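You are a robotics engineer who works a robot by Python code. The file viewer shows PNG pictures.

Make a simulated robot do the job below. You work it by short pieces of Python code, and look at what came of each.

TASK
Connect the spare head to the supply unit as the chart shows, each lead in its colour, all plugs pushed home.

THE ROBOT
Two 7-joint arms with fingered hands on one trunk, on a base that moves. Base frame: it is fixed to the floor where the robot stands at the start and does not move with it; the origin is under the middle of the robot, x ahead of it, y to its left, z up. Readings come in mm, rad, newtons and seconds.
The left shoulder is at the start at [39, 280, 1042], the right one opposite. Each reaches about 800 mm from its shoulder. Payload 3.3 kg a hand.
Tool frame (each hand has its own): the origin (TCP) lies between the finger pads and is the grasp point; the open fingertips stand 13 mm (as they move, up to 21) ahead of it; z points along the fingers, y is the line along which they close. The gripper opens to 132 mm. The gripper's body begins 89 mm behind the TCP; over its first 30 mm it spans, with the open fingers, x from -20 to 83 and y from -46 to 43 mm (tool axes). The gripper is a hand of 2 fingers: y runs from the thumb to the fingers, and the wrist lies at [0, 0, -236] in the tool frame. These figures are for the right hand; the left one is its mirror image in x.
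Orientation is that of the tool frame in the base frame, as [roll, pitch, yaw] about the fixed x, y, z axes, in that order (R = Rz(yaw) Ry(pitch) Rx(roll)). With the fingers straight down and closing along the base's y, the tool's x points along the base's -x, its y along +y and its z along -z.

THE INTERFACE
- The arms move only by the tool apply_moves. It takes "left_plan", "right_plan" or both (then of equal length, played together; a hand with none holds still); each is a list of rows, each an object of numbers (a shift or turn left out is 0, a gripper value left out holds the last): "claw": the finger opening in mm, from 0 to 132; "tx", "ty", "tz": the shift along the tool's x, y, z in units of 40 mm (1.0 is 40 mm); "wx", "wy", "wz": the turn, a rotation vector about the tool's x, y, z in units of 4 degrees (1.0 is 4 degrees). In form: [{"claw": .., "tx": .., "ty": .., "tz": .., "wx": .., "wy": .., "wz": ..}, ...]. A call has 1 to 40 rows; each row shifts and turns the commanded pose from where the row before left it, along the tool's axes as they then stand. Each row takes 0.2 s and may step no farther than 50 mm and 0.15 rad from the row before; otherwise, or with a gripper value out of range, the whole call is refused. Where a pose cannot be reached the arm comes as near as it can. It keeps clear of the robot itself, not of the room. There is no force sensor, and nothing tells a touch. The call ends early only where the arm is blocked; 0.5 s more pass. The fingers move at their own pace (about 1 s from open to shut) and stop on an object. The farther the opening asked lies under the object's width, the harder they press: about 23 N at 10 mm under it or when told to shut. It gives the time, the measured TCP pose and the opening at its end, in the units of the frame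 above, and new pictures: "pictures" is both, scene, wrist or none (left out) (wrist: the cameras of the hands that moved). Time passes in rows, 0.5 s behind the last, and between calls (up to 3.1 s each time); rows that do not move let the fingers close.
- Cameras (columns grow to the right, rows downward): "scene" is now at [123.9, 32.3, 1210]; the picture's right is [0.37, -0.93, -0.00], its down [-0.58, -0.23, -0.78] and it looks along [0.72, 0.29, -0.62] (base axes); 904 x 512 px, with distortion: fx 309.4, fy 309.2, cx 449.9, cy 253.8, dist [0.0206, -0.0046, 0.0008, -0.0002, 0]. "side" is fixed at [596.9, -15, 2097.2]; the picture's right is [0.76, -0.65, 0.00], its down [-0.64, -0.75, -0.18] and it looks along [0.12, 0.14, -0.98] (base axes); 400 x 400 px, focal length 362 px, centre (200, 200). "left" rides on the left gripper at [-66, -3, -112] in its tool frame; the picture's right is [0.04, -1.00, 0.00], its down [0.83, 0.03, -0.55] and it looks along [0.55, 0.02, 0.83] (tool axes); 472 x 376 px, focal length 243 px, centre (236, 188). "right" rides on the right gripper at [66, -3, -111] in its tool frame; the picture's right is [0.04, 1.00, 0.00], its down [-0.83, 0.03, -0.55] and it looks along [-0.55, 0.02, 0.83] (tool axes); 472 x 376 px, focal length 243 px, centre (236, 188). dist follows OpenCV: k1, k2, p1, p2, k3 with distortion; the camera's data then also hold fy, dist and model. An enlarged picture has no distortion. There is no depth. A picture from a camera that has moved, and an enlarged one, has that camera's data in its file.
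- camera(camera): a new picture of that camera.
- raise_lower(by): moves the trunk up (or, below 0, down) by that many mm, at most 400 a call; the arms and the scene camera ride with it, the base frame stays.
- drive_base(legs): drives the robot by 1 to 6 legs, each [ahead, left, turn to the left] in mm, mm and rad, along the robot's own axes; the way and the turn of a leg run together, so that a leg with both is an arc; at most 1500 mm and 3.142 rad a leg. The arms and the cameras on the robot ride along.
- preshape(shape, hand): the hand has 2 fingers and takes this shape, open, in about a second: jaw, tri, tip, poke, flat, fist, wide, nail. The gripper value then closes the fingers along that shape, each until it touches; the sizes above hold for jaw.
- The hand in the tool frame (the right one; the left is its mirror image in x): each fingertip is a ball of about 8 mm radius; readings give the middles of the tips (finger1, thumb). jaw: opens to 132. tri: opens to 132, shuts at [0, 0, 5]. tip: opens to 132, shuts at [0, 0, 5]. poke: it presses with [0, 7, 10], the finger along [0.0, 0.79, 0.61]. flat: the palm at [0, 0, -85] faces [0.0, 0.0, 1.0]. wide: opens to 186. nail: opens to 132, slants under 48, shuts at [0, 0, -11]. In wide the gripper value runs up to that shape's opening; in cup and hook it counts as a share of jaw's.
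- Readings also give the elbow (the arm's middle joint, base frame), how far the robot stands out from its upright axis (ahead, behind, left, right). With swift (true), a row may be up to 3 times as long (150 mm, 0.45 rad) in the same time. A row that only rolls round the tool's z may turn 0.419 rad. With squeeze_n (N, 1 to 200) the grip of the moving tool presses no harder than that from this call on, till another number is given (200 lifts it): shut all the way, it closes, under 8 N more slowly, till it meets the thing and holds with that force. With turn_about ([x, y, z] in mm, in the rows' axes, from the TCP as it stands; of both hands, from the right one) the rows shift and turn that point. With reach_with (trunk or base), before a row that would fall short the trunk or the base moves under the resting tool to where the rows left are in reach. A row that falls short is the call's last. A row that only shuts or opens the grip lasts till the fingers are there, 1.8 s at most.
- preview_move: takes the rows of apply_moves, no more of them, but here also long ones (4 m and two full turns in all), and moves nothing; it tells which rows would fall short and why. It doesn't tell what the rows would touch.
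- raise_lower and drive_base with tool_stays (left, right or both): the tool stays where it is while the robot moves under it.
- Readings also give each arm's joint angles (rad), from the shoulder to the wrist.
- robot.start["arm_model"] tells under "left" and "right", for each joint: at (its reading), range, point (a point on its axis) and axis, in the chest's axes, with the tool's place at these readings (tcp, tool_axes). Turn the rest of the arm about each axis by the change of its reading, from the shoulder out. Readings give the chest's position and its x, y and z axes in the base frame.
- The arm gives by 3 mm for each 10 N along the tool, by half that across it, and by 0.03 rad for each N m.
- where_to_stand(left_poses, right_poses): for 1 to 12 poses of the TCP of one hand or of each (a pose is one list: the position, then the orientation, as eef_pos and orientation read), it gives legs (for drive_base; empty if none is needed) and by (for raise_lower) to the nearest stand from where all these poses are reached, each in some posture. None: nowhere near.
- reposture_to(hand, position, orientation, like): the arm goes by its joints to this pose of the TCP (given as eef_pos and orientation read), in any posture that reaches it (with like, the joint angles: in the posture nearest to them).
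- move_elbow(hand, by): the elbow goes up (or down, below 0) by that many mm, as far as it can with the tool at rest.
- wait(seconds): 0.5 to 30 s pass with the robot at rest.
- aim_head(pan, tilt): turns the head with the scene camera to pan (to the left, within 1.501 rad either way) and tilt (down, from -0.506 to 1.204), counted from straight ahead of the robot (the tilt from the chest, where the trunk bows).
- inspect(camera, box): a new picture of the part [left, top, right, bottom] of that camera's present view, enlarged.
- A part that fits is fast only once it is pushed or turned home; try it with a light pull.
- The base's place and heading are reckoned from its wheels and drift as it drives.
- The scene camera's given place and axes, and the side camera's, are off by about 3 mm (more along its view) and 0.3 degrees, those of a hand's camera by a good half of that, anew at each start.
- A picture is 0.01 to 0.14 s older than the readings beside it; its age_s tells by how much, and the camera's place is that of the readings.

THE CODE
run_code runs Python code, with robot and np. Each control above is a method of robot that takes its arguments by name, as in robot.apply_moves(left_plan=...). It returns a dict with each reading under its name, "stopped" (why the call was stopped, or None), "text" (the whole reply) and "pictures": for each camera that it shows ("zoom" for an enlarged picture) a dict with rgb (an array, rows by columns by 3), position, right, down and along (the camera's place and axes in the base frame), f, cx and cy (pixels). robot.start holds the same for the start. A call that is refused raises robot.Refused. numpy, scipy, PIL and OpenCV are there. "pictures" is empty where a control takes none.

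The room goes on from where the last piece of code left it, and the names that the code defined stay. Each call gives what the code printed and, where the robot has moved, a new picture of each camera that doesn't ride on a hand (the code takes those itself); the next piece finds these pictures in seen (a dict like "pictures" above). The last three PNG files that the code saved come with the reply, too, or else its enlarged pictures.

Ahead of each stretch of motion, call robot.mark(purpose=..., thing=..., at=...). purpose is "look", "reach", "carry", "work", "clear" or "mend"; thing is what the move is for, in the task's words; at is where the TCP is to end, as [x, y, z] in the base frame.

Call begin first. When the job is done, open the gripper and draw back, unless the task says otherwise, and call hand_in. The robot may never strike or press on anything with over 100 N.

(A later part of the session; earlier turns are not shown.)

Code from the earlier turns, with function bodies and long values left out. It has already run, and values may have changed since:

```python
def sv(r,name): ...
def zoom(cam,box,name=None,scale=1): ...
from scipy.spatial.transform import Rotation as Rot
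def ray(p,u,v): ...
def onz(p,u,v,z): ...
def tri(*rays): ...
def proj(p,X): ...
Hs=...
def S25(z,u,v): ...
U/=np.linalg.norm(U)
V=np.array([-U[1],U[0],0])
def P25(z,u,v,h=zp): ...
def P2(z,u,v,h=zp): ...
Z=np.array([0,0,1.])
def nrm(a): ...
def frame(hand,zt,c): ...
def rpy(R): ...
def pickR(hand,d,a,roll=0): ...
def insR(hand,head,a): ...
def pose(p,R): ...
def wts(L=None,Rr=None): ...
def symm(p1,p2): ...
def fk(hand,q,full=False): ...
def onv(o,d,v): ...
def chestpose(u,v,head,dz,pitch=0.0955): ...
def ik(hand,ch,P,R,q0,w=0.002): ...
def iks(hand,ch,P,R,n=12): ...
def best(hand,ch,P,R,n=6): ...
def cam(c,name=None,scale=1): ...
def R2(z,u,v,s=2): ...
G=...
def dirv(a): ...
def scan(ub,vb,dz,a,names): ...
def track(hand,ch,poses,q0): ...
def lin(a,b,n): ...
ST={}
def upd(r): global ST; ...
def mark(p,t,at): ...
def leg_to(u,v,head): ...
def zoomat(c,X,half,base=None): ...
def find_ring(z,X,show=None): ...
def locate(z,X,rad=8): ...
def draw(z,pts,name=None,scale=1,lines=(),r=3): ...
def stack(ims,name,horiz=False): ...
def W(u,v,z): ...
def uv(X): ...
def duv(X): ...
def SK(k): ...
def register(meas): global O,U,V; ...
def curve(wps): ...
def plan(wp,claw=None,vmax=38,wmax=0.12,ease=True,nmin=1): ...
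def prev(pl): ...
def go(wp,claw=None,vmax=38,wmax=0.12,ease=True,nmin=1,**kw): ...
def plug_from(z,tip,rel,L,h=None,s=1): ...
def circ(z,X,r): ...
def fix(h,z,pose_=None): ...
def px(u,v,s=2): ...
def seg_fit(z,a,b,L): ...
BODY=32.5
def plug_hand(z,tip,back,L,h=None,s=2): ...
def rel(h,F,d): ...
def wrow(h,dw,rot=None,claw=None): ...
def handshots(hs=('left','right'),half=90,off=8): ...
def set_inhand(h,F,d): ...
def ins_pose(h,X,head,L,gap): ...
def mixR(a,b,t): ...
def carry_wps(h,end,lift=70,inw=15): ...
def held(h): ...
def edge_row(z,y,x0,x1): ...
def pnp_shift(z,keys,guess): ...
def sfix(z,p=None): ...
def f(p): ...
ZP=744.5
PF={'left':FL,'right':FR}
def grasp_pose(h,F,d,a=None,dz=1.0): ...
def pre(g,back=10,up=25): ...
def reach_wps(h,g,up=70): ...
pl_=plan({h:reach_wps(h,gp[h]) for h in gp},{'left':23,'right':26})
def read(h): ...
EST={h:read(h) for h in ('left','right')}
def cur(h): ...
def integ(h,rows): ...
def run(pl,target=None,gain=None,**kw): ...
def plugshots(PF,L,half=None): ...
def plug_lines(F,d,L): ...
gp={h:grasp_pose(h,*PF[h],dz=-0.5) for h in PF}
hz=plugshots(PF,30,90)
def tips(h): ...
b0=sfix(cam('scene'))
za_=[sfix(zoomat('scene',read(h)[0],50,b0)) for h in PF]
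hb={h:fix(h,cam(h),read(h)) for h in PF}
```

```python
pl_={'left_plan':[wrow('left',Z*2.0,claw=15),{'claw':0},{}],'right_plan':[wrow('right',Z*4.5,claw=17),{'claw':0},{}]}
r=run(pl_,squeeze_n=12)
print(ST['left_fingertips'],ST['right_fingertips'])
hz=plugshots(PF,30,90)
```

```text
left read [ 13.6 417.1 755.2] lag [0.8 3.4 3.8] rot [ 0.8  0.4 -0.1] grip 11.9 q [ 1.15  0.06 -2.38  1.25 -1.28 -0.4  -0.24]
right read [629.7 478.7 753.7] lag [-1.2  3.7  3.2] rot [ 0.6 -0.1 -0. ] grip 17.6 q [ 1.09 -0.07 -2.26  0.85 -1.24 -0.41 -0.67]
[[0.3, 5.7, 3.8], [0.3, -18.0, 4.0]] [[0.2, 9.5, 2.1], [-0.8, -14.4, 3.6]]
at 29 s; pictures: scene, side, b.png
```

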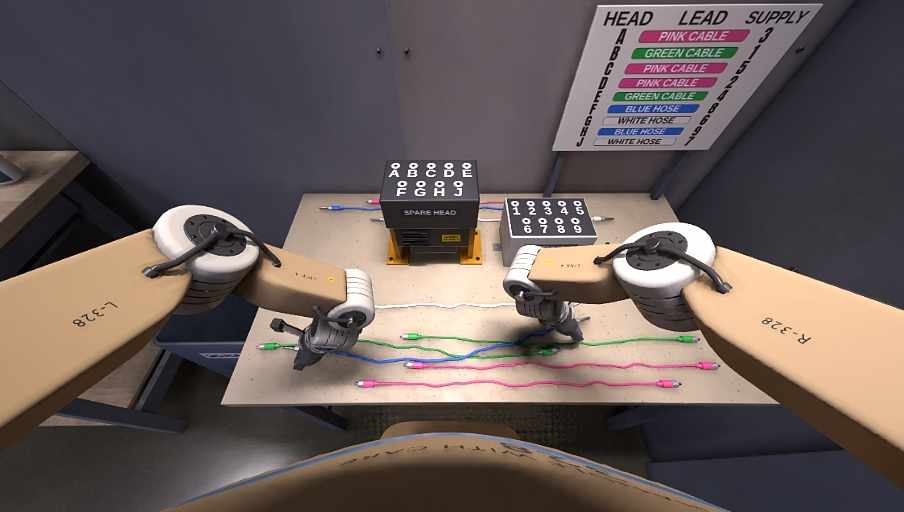

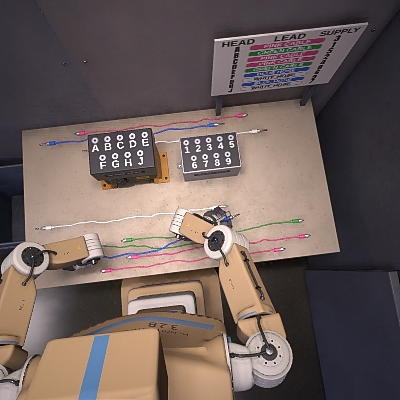

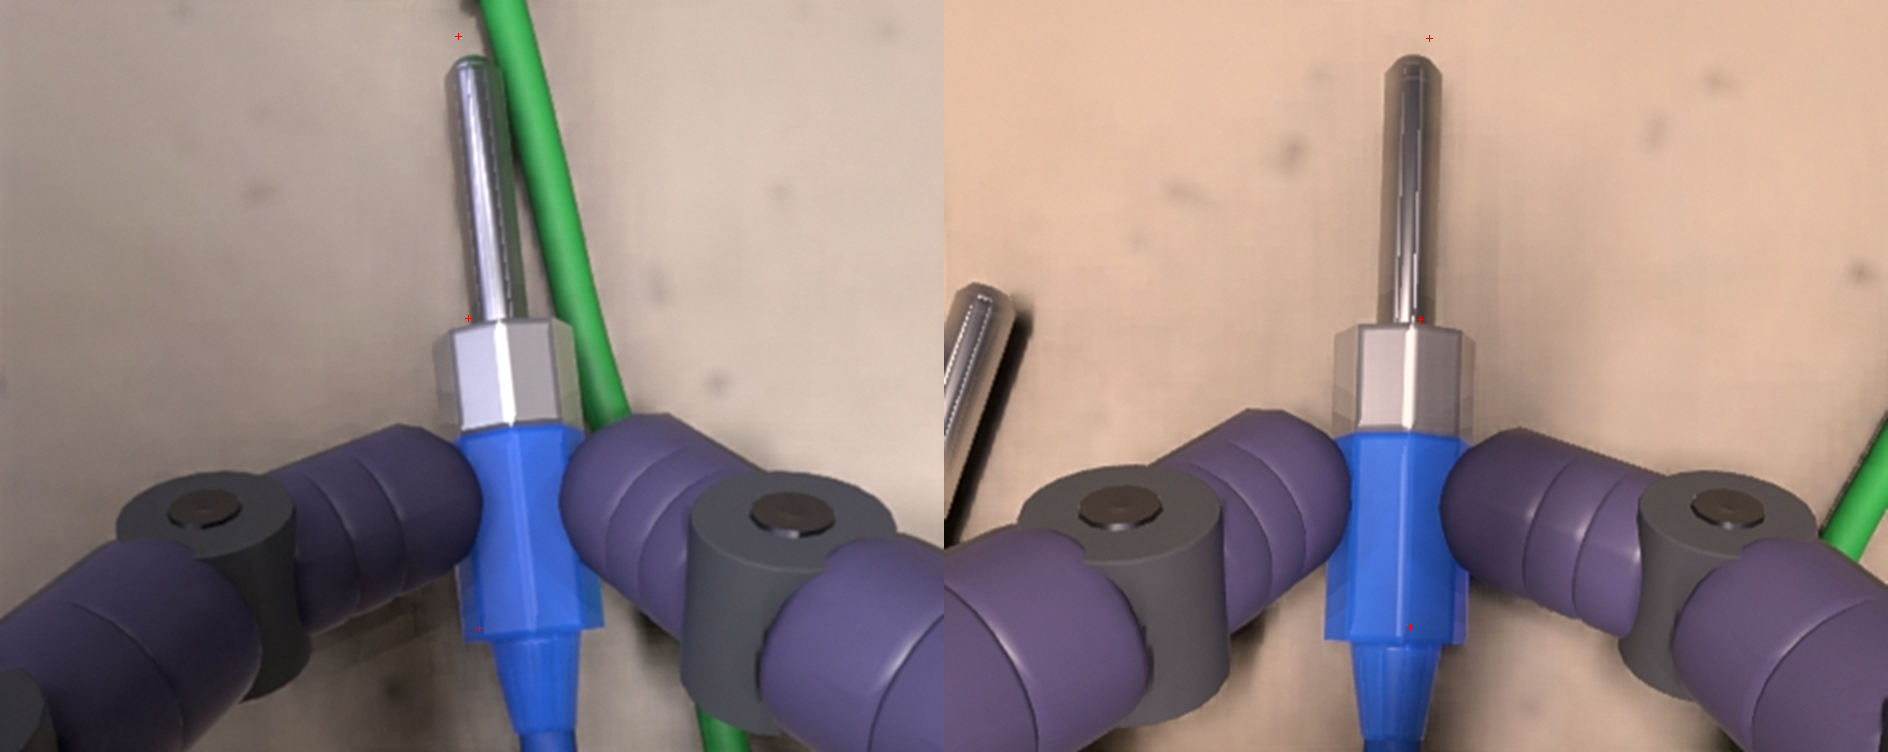

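```python
b0=sfix(cam('scene'))
za_=[sfix(zoomat('scene',read(h)[0]-Z*5,40,b0)) for h in PF]
stack([draw(z,[],scale=1.5) for z,h in zip(za_,PF)],'a.png')
zr3=zoom('side',[205,200,245,240],'c.png',2)
zr4=fix('right',zoom('right',[225,145,305,208],'b.png',2.5),read('right'))
```

```text
at 29 s; pictures: a.png, c.png, b.png
```

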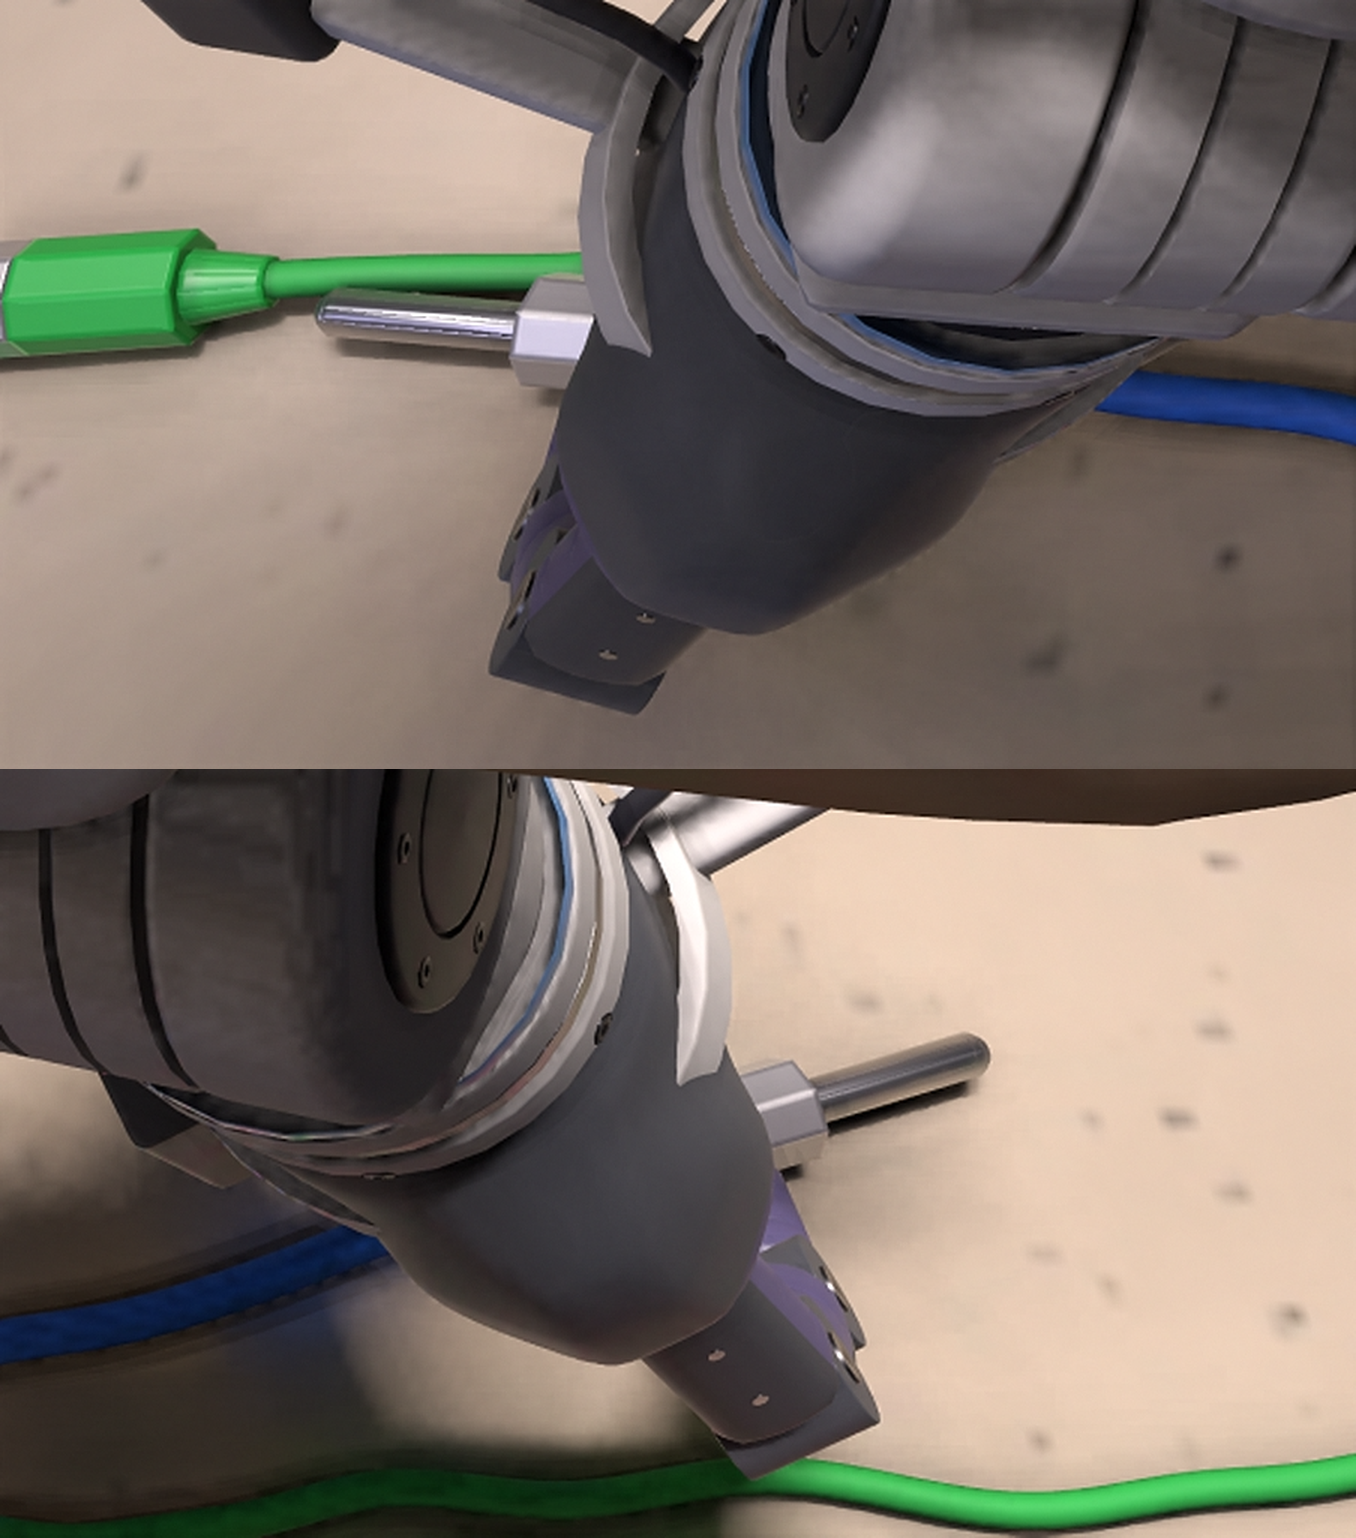

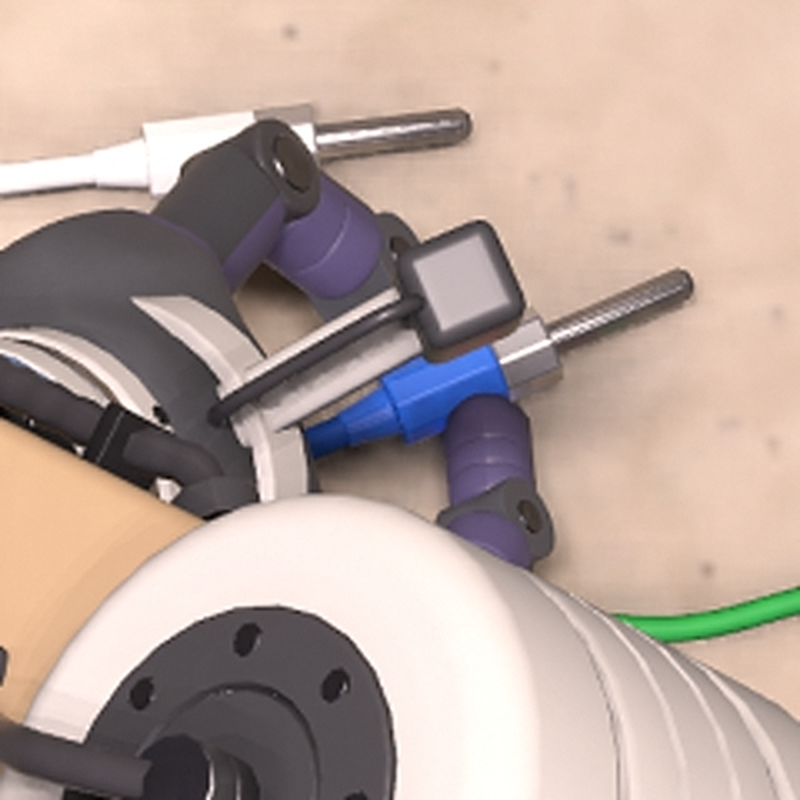

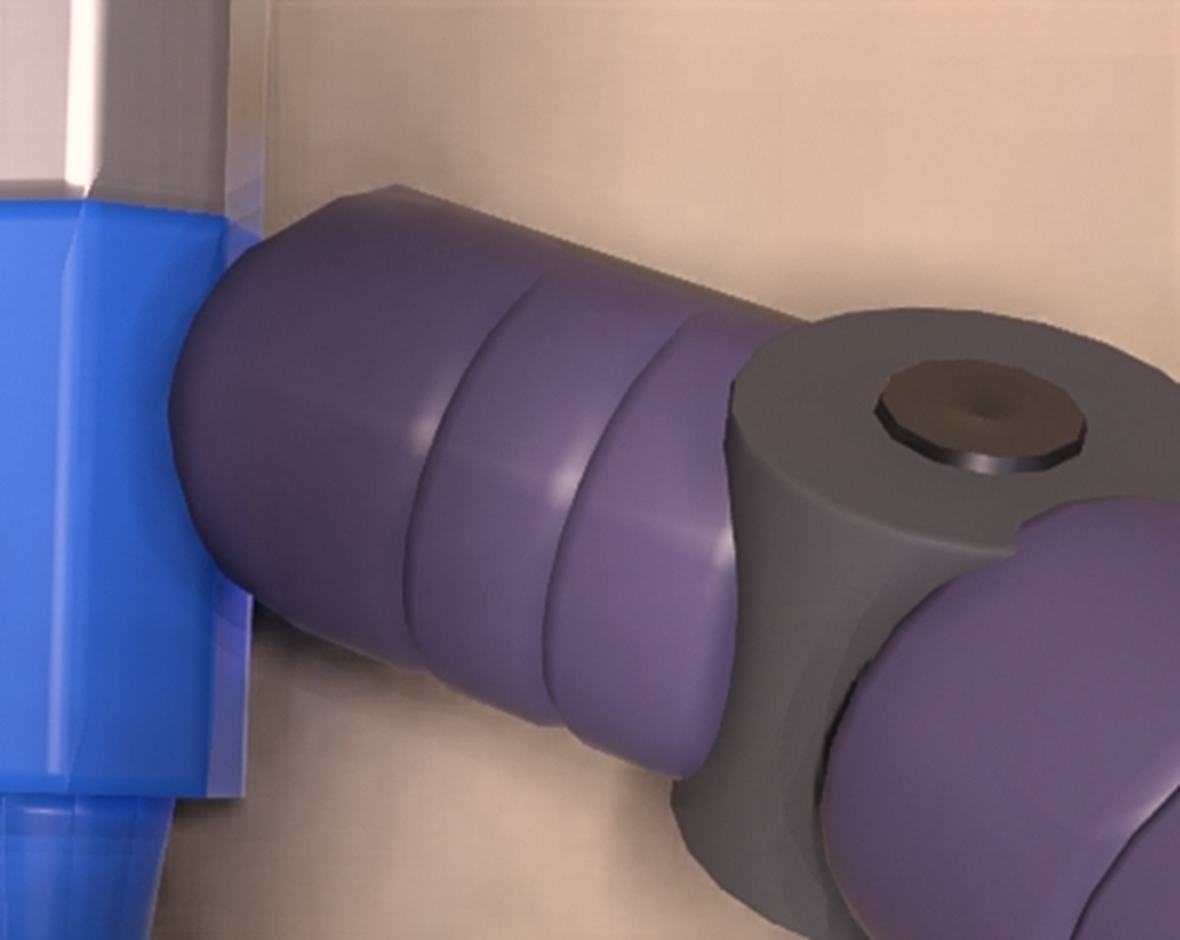

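```python
def pickN(hand,d,a):
    a=np.radians(a); d=nrm(d)
    return frame(hand,d*np.cos(a)-Z*np.sin(a),-(d*np.sin(a)+Z*np.cos(a)))
def insN(hand,head,a):
    a=np.radians(a); h=dirv(head)
    return frame(hand,h*np.sin(a)-Z*np.cos(a),h*np.cos(a)+Z*np.sin(a))
def chest_at(ub,vb,dz,head=90):
    t=dz/260; pitch=0.0955+(0.0105-0.0955)*t; yaw=np.radians(head)+np.arctan2(U[1],U[0]); Rz=Rot.from_euler('z',yaw).as_matrix()
    return W(ub,vb,0)+Rz@np.array([21.9+(3.5-21.9)*t,0,1043.2+dz]),Rz@Rot.from_euler('y',pitch).as_matrix()
for ub,vb,dz in [(340,100,260),(340,100,150),(440,100,150),(440,130,120),(440,130,190)]:
    ch=chest_at(ub,vb,dz); s=''
    for n in ('bF','g2','p1','p2'):
        for h,(u,v,an) in zip(('left','right'),G[n]):
            m,q=best(h,ch,W(u,v,748),pickN(h,dirv(an),78),5); s+='%s%s %.2f '%(n,h[0],m)
    s+='\n     '
    for k,hd in [('A',60),('A',115),('E',65),('E',115),('H',70),('1',65),('1',115),('5',65),('5',115),('9',110)]:
        h='left' if k in Hs else 'right'
        m,q=best(h,ch,SK(k)+Z*25,insN(h,hd,78),5); s+='%s/%d %.2f '%(k,hd,m)
    print(ub,vb,dz,s)
```

```text
340 100 260 bFl 0.43 bFr 0.54 g2l 0.47 g2r 0.40 p1l 0.28 p1r 0.67 p2l 0.32 p2r 0.59 
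     A/60 0.71 A/115 0.17 E/65 0.32 E/115 -1.00 H/70 0.58 1/65 -1.00 1/115 0.42 5/65 0.33 5/115 -1.00 9/110 0.15 
340 100 150 bFl 0.05 bFr 0.32 g2l 0.30 g2r -1.00 p1l -1.00 p1r 0.42 p2l -1.00 p2r 0.33 
     A/60 0.64 A/115 0.34 E/65 0.44 E/115 -1.00 H/70 0.64 1/65 0.37 1/115 0.78 5/65 0.58 5/115 0.80 9/110 0.87 
440 100 150 bFl 0.11 bFr 0.05 g2l 0.36 g2r -1.00 p1l 0.11 p1r 0.12 p2l 0.05 p2r 0.08 
     A/60 0.74 A/115 0.55 E/65 0.64 E/115 0.08 H/70 0.66 1/65 -1.00 1/115 0.61 5/65 0.54 5/115 0.82 9/110 0.60 
440 130 120 bFl 0.24 bFr -1.00 g2l 0.29 g2r -1.00 p1l 0.27 p1r 0.26 p2l 0.17 p2r -1.00 
     A/60 0.45 A/115 0.35 E/65 0.65 E/115 0.21 H/70 0.41 1/65 0.13 1/115 0.64 5/65 0.52 5/115 0.85 9/110 0.69 
440 130 190 bFl 0.40 bFr 0.16 g2l 0.28 g2r 0.10 p1l 0.06 p1r 0.36 p2l 0.14 p2r 0.23 
     A/60 0.81 A/115 0.46 E/65 0.66 E/115 0.15 H/70 0.62 1/65 -1.00 1/115 0.13 5/65 0.49 5/115 0.84 9/110 0.88
at 29 s; pictures: none, as the robot has not moved
```

```python
ch=(np.array(ST['chest position']),np.array(ST['chest axes']).T)
print(ch[0],chest_at(340,100,260)[0])
AN={'left':88,'right':76}
for h in PF:
    F,d=PF[h]; P=F-d*23+Z*60; R=pickN(h,d,AN[h])
    for x in iks(h,ch,P,R,12)[:5]: print(h,round(x[0],2),x[1],x[2].round())
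    k,hd=('H',70) if h=='left' else ('9',110)
    for x in iks(h,ch,SK(k)+Z*70,insN(h,hd,AN[h]),8)[:3]: print('  ins',round(x[0],2),x[1],x[2].round())
    for sg in (1,-1):
        P0,R0=cur(h); Rv=pickR(h,d,90)
        wp=[(P0+Z*40,R0),(P+Z*20,Rot.from_rotvec(Z*sg*1.2).as_matrix()@Rv),(P+Z*20,Rot.from_rotvec(Z*sg*2.3).as_matrix()@Rv),(P,R)]
        print(sg); prev(plan({h:wp},wmax=0.14))
```

```text
[ 348.2 -105.4 1301.6] [ 352.5  -103.16 1303.2 ]
left 0.22 [ 0.98  0.81 -1.51  1.67 -1.24 -0.46  2.2 ] [-131.  307. 1180.]
left 0.22 [ 0.    0.07  0.03  1.79  0.17 -1.78 -0.35] [  37.  147. 1012.]
left 0.22 [ 0.01 -0.02  0.21  1.79 -0.25 -1.78 -0.11] [  58.  150. 1011.]
left 0.22 [ 0.02 -0.02  0.22  1.78 -0.28 -1.79 -0.1 ] [  59.  150. 1011.]
left 0.22 [ 0.01  0.11 -0.04  1.78  0.34 -1.79 -0.44] [  28.  148. 1012.]
  ins 0.58 [ 0.68  0.18 -1.22  1.38  0.61 -0.43  2.16] [  36.  309. 1081.]
  ins 0.55 [ 0.91  0.23 -1.61  1.35  0.76 -0.58  2.45] [  23.  347. 1122.]
  ins 0.48 [ 0.96  0.23 -1.71  1.34  0.79 -0.62  2.52] [  22.  355. 1132.]
1
rows 27 | every row is in reach
left fingertips at the last pose, as now bent (base frame): [[235.0, 336.0, 802.0], [220.0, 317.0, 802.0]]
-1
rows 27 | left hand would fall short: row 21, 22, 23, 24, 25, 26 (row 21: joint 3, 7 at its end (1 is at the shoulder); short by 1.0 mm and 0.07 rad; another posture of the arm reaches the last pose; with reach_with the robot looks for a place from which the rows are in reach)
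left fingertips at the last pose, as now bent (base frame): [[236.0, 336.0, 802.0], [220.0, 318.0, 802.0]]
right 0.31 [ 0.26  0.19 -0.48  1.51  0.33 -1.7  -0.19] [ 662.  207. 1030.]
right 0.3 [ 0.25  0.14 -0.25  1.51 -0.38 -1.7   0.3 ] [ 654.  205. 1028.]
right 0.29 [ 0.29  0.1  -0.13  1.45 -0.82 -1.71  0.62] [ 647.  217. 1031.]
right 0.23 [ 1.23  0.4  -1.87  1.34 -1.23 -0.41  2.27] [ 709.  368. 1199.]
right 0.07 [ 1.05  0.43 -1.52  1.28 -1.39 -0.62  2.12] [ 717.  349. 1164.]
  ins 0.59 [ 0.48  0.67 -0.8   1.22  0.04  0.07  2.42] [ 785.  236. 1097.]
  ins 0.57 [ 0.49  0.68 -0.83  1.22  0.05  0.07  2.43] [ 786.  237. 1099.]
  ins 0.56 [ 0.5   0.68 -0.85  1.22  0.07  0.07  2.44] [ 787.  238. 1100.]
1
rows 27 | right hand would fall short: row 21, 22, 23, 24, 25, 26 (row 21: joint 3, 7 at its end (1 is at the shoulder); short by 2.0 mm and 0.122 rad; another posture of the arm reaches the last pose; with reach_with the robot looks for a place from which the rows are in reach)
right fingertips at the last pose, as now bent (base frame): [[794.0, 79.0, 800.0], [788.0, 55.0, 799.0]]
-1
rows 27 | every row is in reach
right fingertips at the last pose, as now bent (base frame): [[794.0, 79.0, 800.0], [788.0, 55.0, 799.0]]
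at 29 s; pictures: scene, side
```

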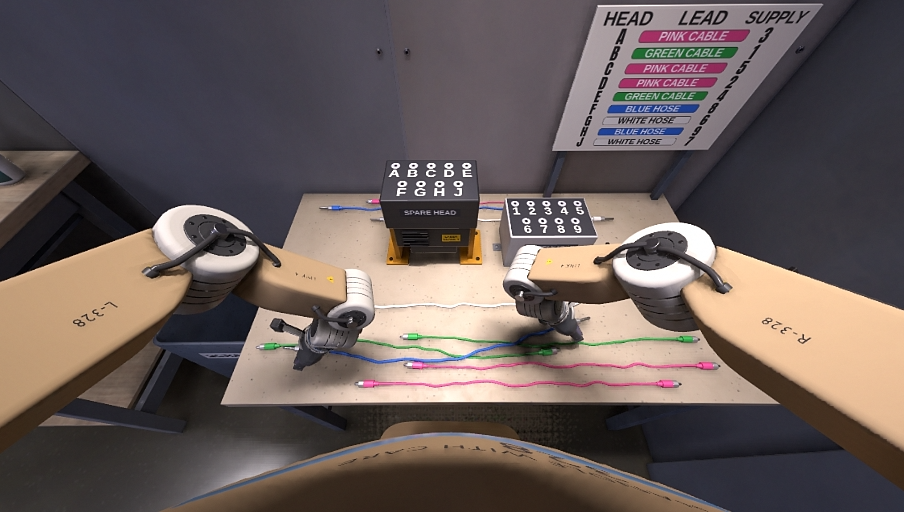

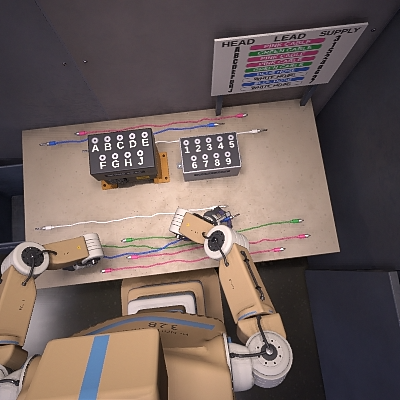

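```python
PF['left']=plug_hand(fix('left',hz['left'],read('left')),(472,56),(533,631),30,h=745); PF['right']=plug_hand(fix('right',hz['right'],read('right')),(1414-944,55),(1396-944,641),30,h=744)
wp={}
for h,sg in (('left',1),('right',-1)):
    F,d=PF[h]; R=pickN(h,d,AN[h]); P=F-d*23-R[:,2]*50; P0,R0=cur(h); Rv=pickR(h,d,90)
    wp[h]=[(P0+Z*35,R0),(P+Z*12,Rot.from_rotvec(Z*sg*1.2).as_matrix()@Rv),(P+Z*12,Rot.from_rotvec(Z*sg*2.3).as_matrix()@Rv),(P,R)]
pl_=plan(wp,{'left':26,'right':26},wmax=0.145)
for k in pl_: pl_[k]=[{'claw':26}]+pl_[k]
mark('mend','blue hose',wp['left'][-1][0])
r=run(pl_,gain=0.7,squeeze_n=200)
for h in PF:
    r=upd(robot.preshape(shape='nail',hand=h))
print({k:v for k,v in ST.items() if 'finger' in k or 'grip' in k or 'shape' in k})
hb={h:fix(h,cam(h)) for h in PF}
stack([draw(hb[h],plug_lines(*PF[h],30),scale=2) for h in hb],'b.png',True)
```

```text
h by scale 746.8 used 745.0 ang 174.6 tip [-37.56 429.02 745.  ]
h by scale 745.2 used 744.0 ang 16.0 tip [678.07 494.84 744.  ]
left read [ 18.8 426.4 795.2] lag [1.5 2.6 0.2] rot [ 0.3  0.2 -0. ] grip 25.4 q [ 1.05  0.78 -1.65  1.63 -1.15 -0.42  2.28]
right read [614.9 477.3 793. ] lag [-0.4  0.5  0.5] rot [ 0.2 -0.1  0.1] grip 27.1 q [ 1.09  0.38 -1.66  1.27 -1.32 -0.56  2.19]
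{'left_grip_width': 132.2, 'left_shape': 'nail', 'left_fingertips': [[0.0, 73.6, 4.5], [-0.2, -74.8, 5.6]], 'right_grip_width': 124.3, 'right_shape': 'nail', 'right_fingertips': [[0.0, 73.7, 6.1], [0.3, -73.3, 5.6]]}
at 39 s; pictures: scene, side, b.png
```

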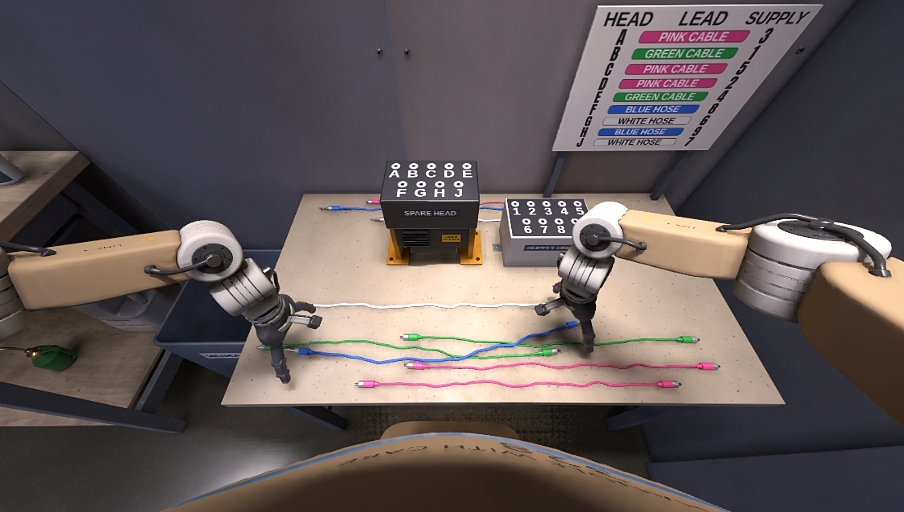

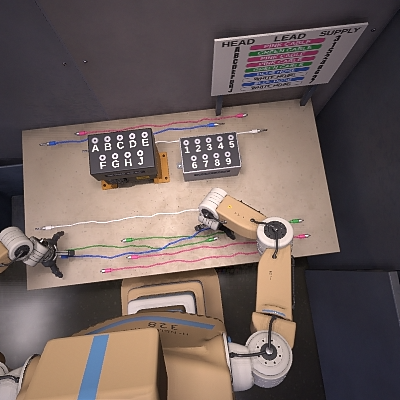

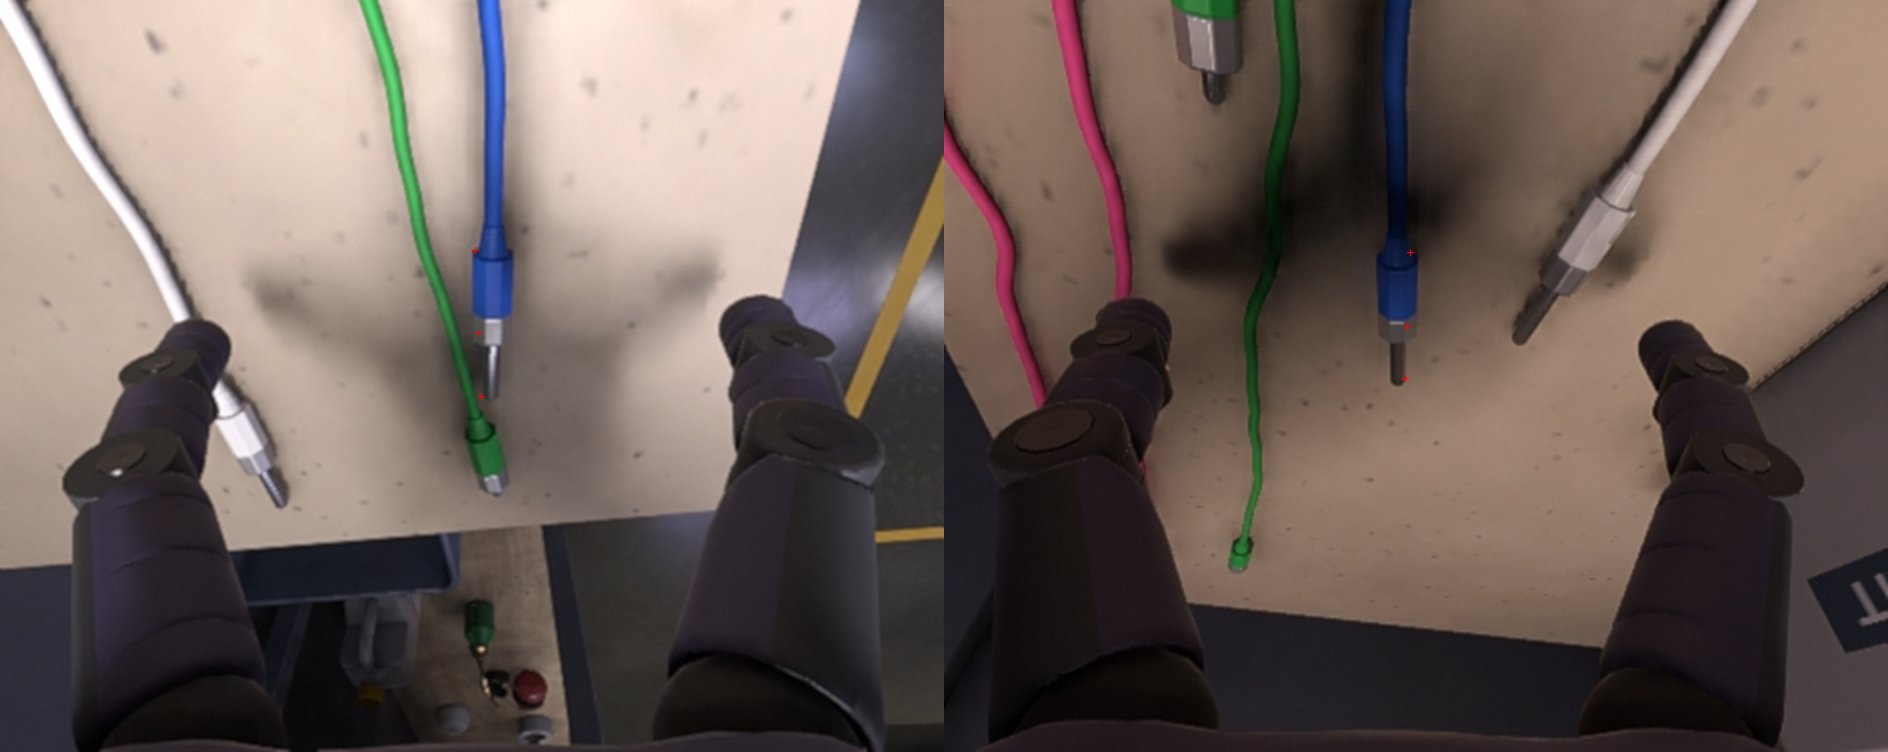

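```python
def plug_wire(F,d,L,up=None):
    """outline of the plug as 3D lines"""
    up=Z if up is None else up
    y=nrm(np.cross(up,d)); n=np.cross(d,y); out=[]
    oc=[(y*np.cos(t)+n*np.sin(t))*7.58 for t in np.pi/8+np.arange(9)*np.pi/4]
    for s in (0,BODY): out.append([F-d*s+o for o in oc])
    out.append([F+y*2.9,F+y*2.9+d*(L-2),F+y*1.5+d*L,F-y*1.5+d*L,F-y*2.9+d*(L-2),F-y*2.9])
    return out
def plugshots(PF,L,half=None,name='b.png',poses=None):
    out={}
    for h in PF:
        ps=poses[h] if poses else None
        F,d=PF[h]; out[h]=fix(h,zoomat(h,F+d*(L-42)/2,half or 60,fix(h,cam(h),ps)),ps)
    stack([draw(out[h],[PF[h][0]+PF[h][1]*L,PF[h][0]-PF[h][1]*42.5],scale=2) for h in out],name,True); return out
hz=plugshots(PF,30,65)
```

```text
at 39 s; pictures: b.png
```

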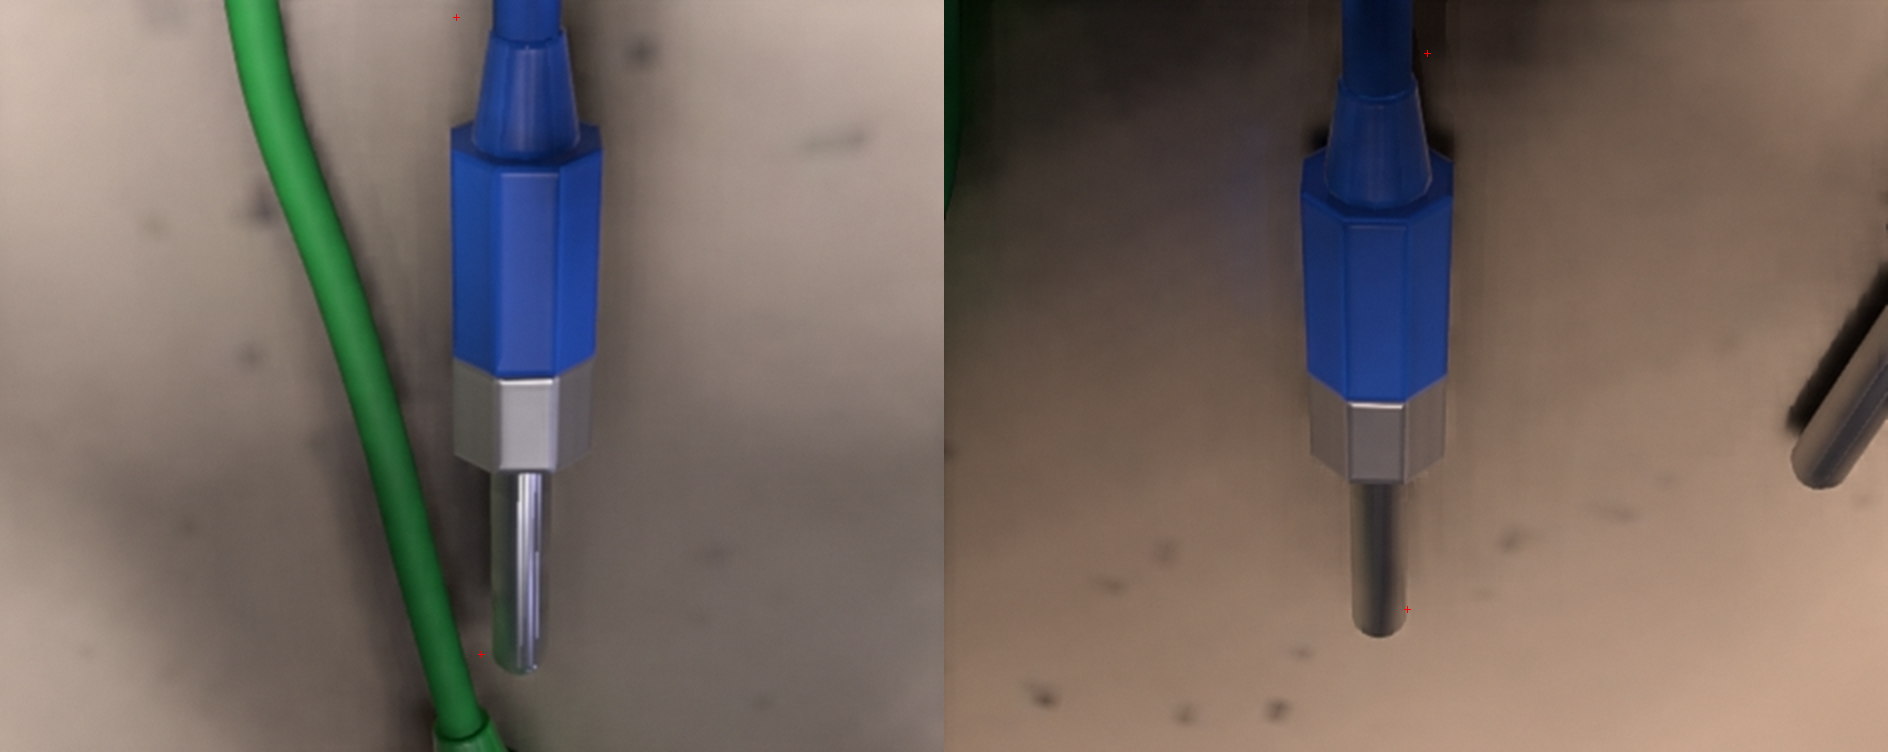

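```python
def plug_top(z,back,front,tip,rel_,h=None,s=2):
    """back/front: middles of the top face's two ends; tip, rel_: pin end and relief end (for the direction)"""
    h=ZP if h is None else h
    b=onz(z,*px(*back,s),h+7); f=onz(z,*px(*front,s),h+7); d=nrm(onz(z,*px(*tip,s),h)-onz(z,*px(*rel_,s),h))
    F=(b+f)/2-Z*7+d*BODY/2
    print('body %.1f ang %.1f face'%(np.linalg.norm(b-f),np.degrees(np.arctan2(d@V,d@U))),uv(F)); return F,d
PF['left']=plug_top(hz['left'],(529,173),(524,472),(519,668),(527,38)); PF['right']=plug_top(hz['right'],(1376-944,224),(1378-944,483),(1380-944,630),(1378-944,88))
GB=22
def nail_pose(h,F,d,a,zt):
    """pinch point (tool z=zt) at the plug's axis"""
    R=pickN(h,d,a); return F-d*GB-R@np.array([0,-0.5,zt]),R
pp={h:nail_pose(h,*PF[h],AN[h],0) for h in PF}
mark('mend','blue hose',pp['left'][0])
r=go({h:[(pp[h][0]+Z*24,pp[h][1])] for h in PF},{'left':22,'right':24},nmin=6)
print({k:v for k,v in ST.items() if 'finger' in k or 'grip' in k or 'shape' in k})
hb={h:fix(h,zoom(h,[116,90,356,281])) for h in PF}
stack([draw(hb[h],plug_lines(*PF[h],30),scale=2,lines=[circ(hb[h],t,8) for t in tips(h)]) for h in hb],'b.png',True)
b0=sfix(cam('scene'))
za_=[sfix(zoomat('scene',read(h)[0],50,b0)) for h in PF]
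stack([draw(z,[],scale=1.3) for z,h in zip(za_,PF)],'a.png')
```

```text
body 31.9 ang 172.9 face [ -9.72 421.27 744.5 ]
body 32.2 ang 16.9 face [652.38 483.75 744.5 ]
left read [ 13.  417.9 768.7] lag [ 0.8 -1.2  0.2] rot [-0.1  0.  -0.2] grip 44.0 q [ 0.99  0.77 -1.67  1.56 -1.06 -0.43  2.17]
right read [631.7 477.4 767.6] lag [ 0.6 -0.4 -0.9] rot [-0. -0.  0.] grip 44.3 q [ 1.06  0.4  -1.69  1.2  -1.21 -0.55  2.06]
{'left_grip_width': 44.0, 'left_shape': 'nail', 'left_fingertips': [[-0.4, 23.5, -11.1], [-0.1, -32.1, -8.9]], 'right_grip_width': 44.3, 'right_shape': 'nail', 'right_fingertips': [[-0.4, 22.7, -11.0], [0.5, -31.9, -8.6]]}
at 40 s; pictures: scene, side, b.png, a.png
```

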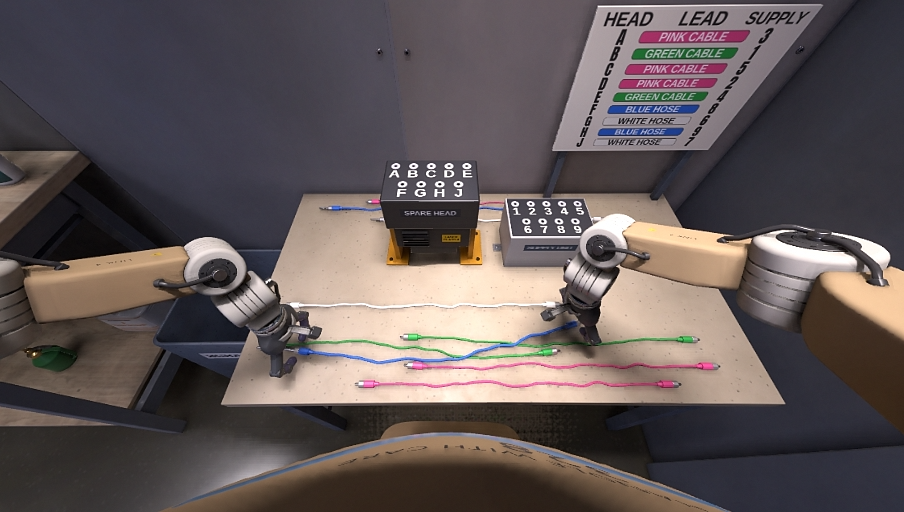

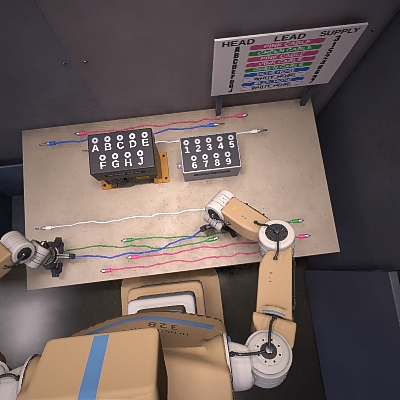

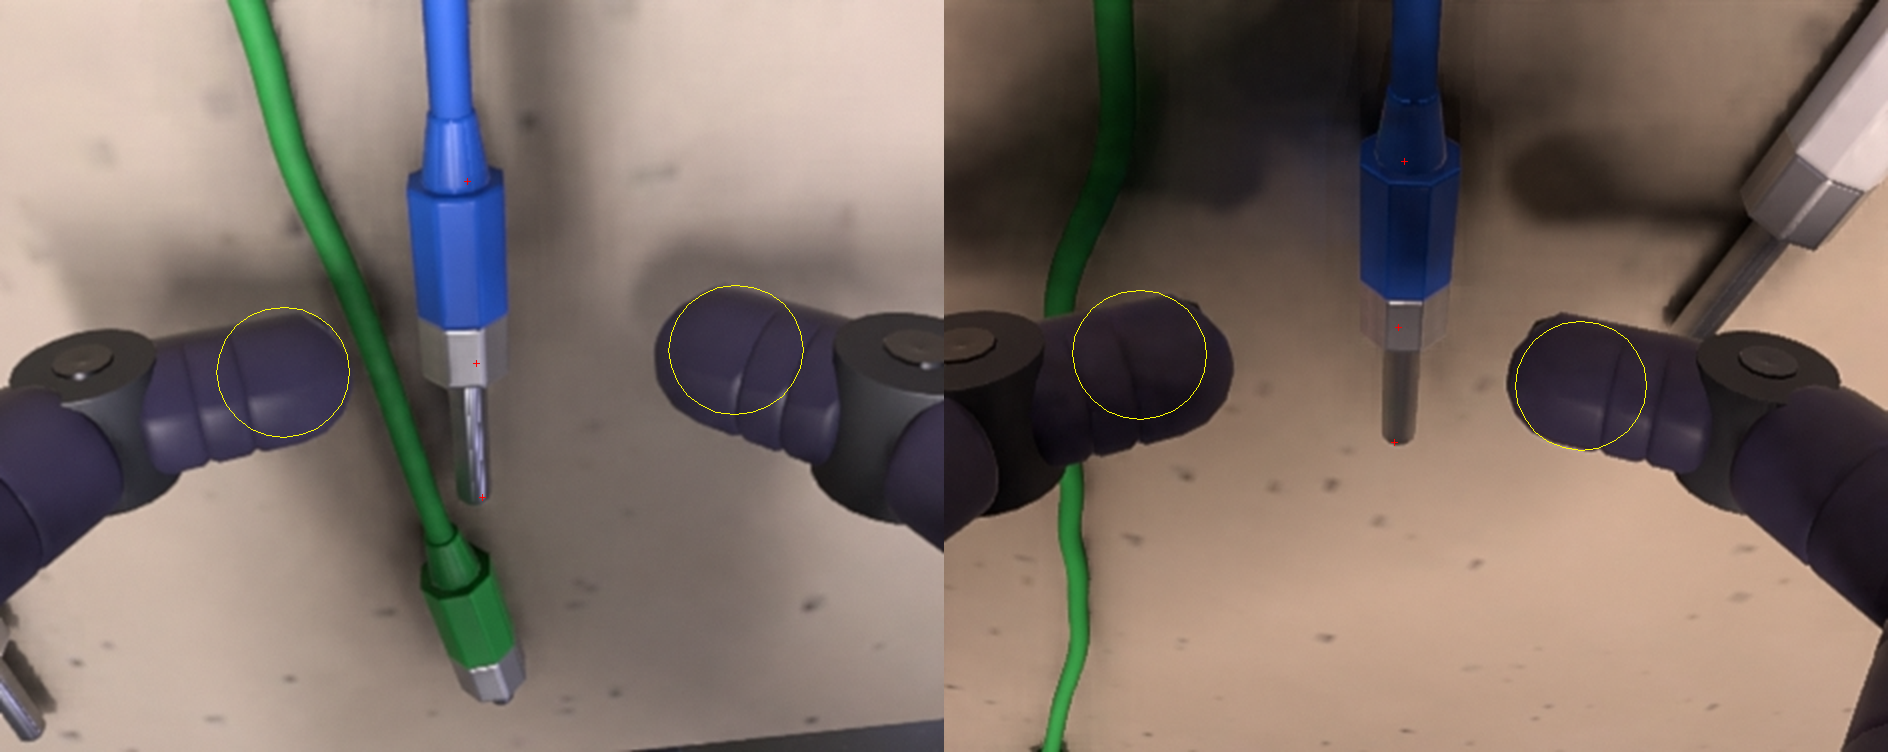

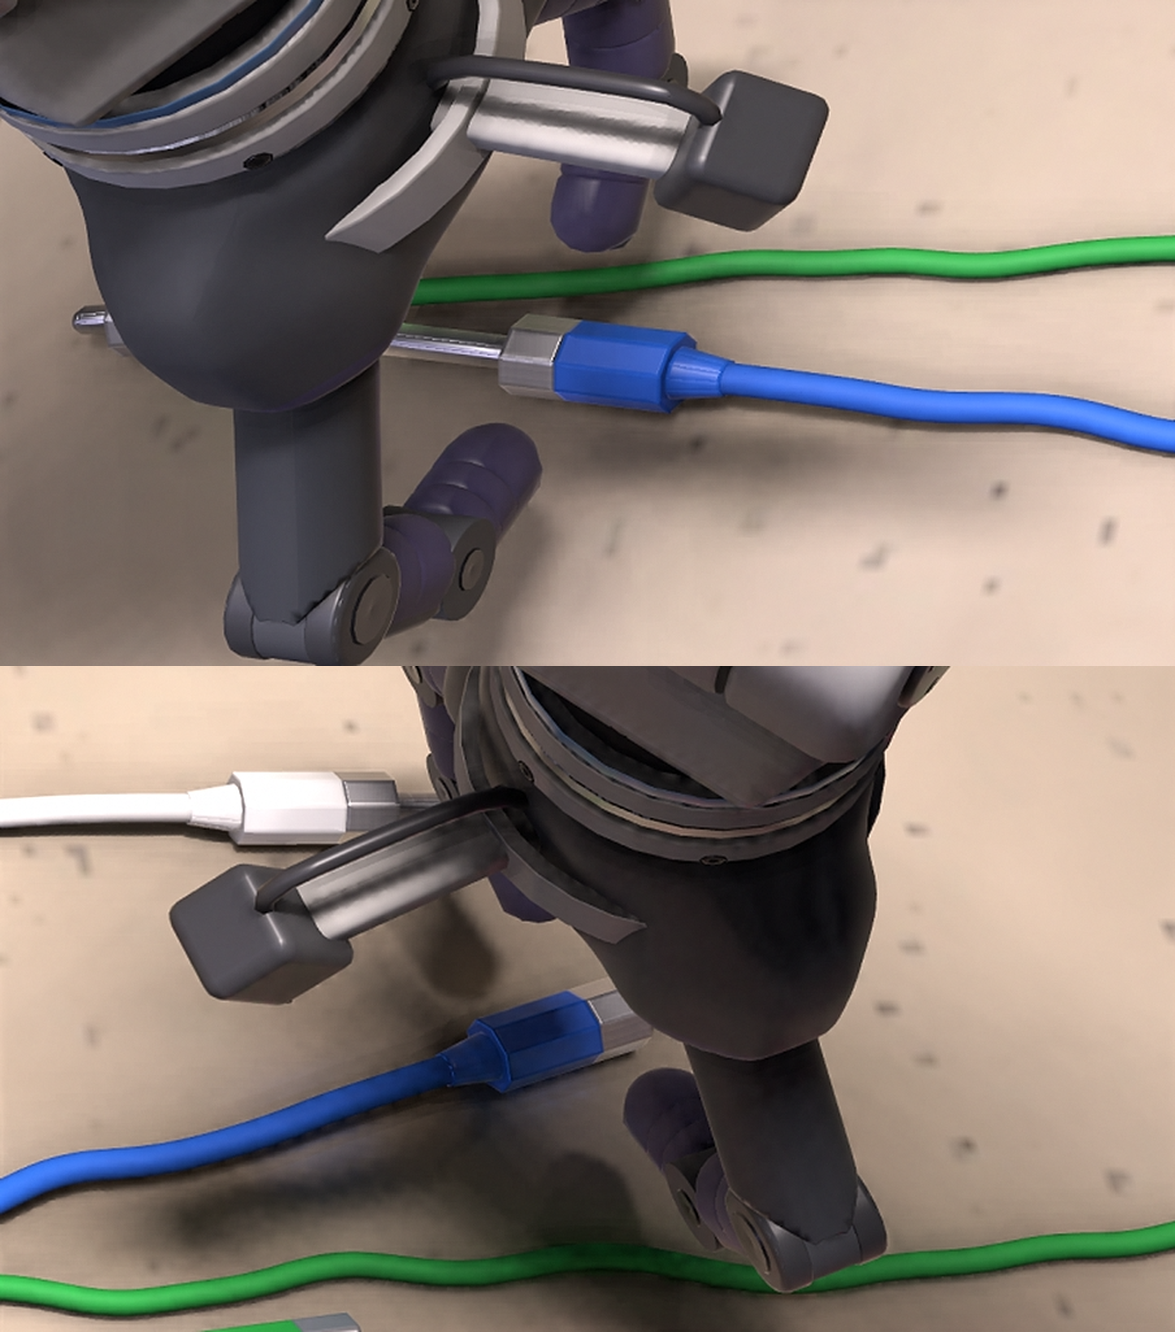

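```python
r=robot.camera(camera='left'); print([k for k in r], r['text'])
hb={h:fix(h,zoom(h,[116,90,356,281])) for h in PF}
stack([draw(hb[h],plug_lines(*PF[h],30),scale=2) for h in hb],'b.png',True)
b0=sfix(cam('scene'))
za_=[sfix(zoomat('scene',read(h)[0],50,b0)) for h in PF]
stack([draw(z,[],scale=1.3) for z,h in zip(za_,PF)],'a.png')
```

```text
['stopped', 'text', 'taken', 'pictures'] taken
at 40 s; pictures: b.png, a.png
```

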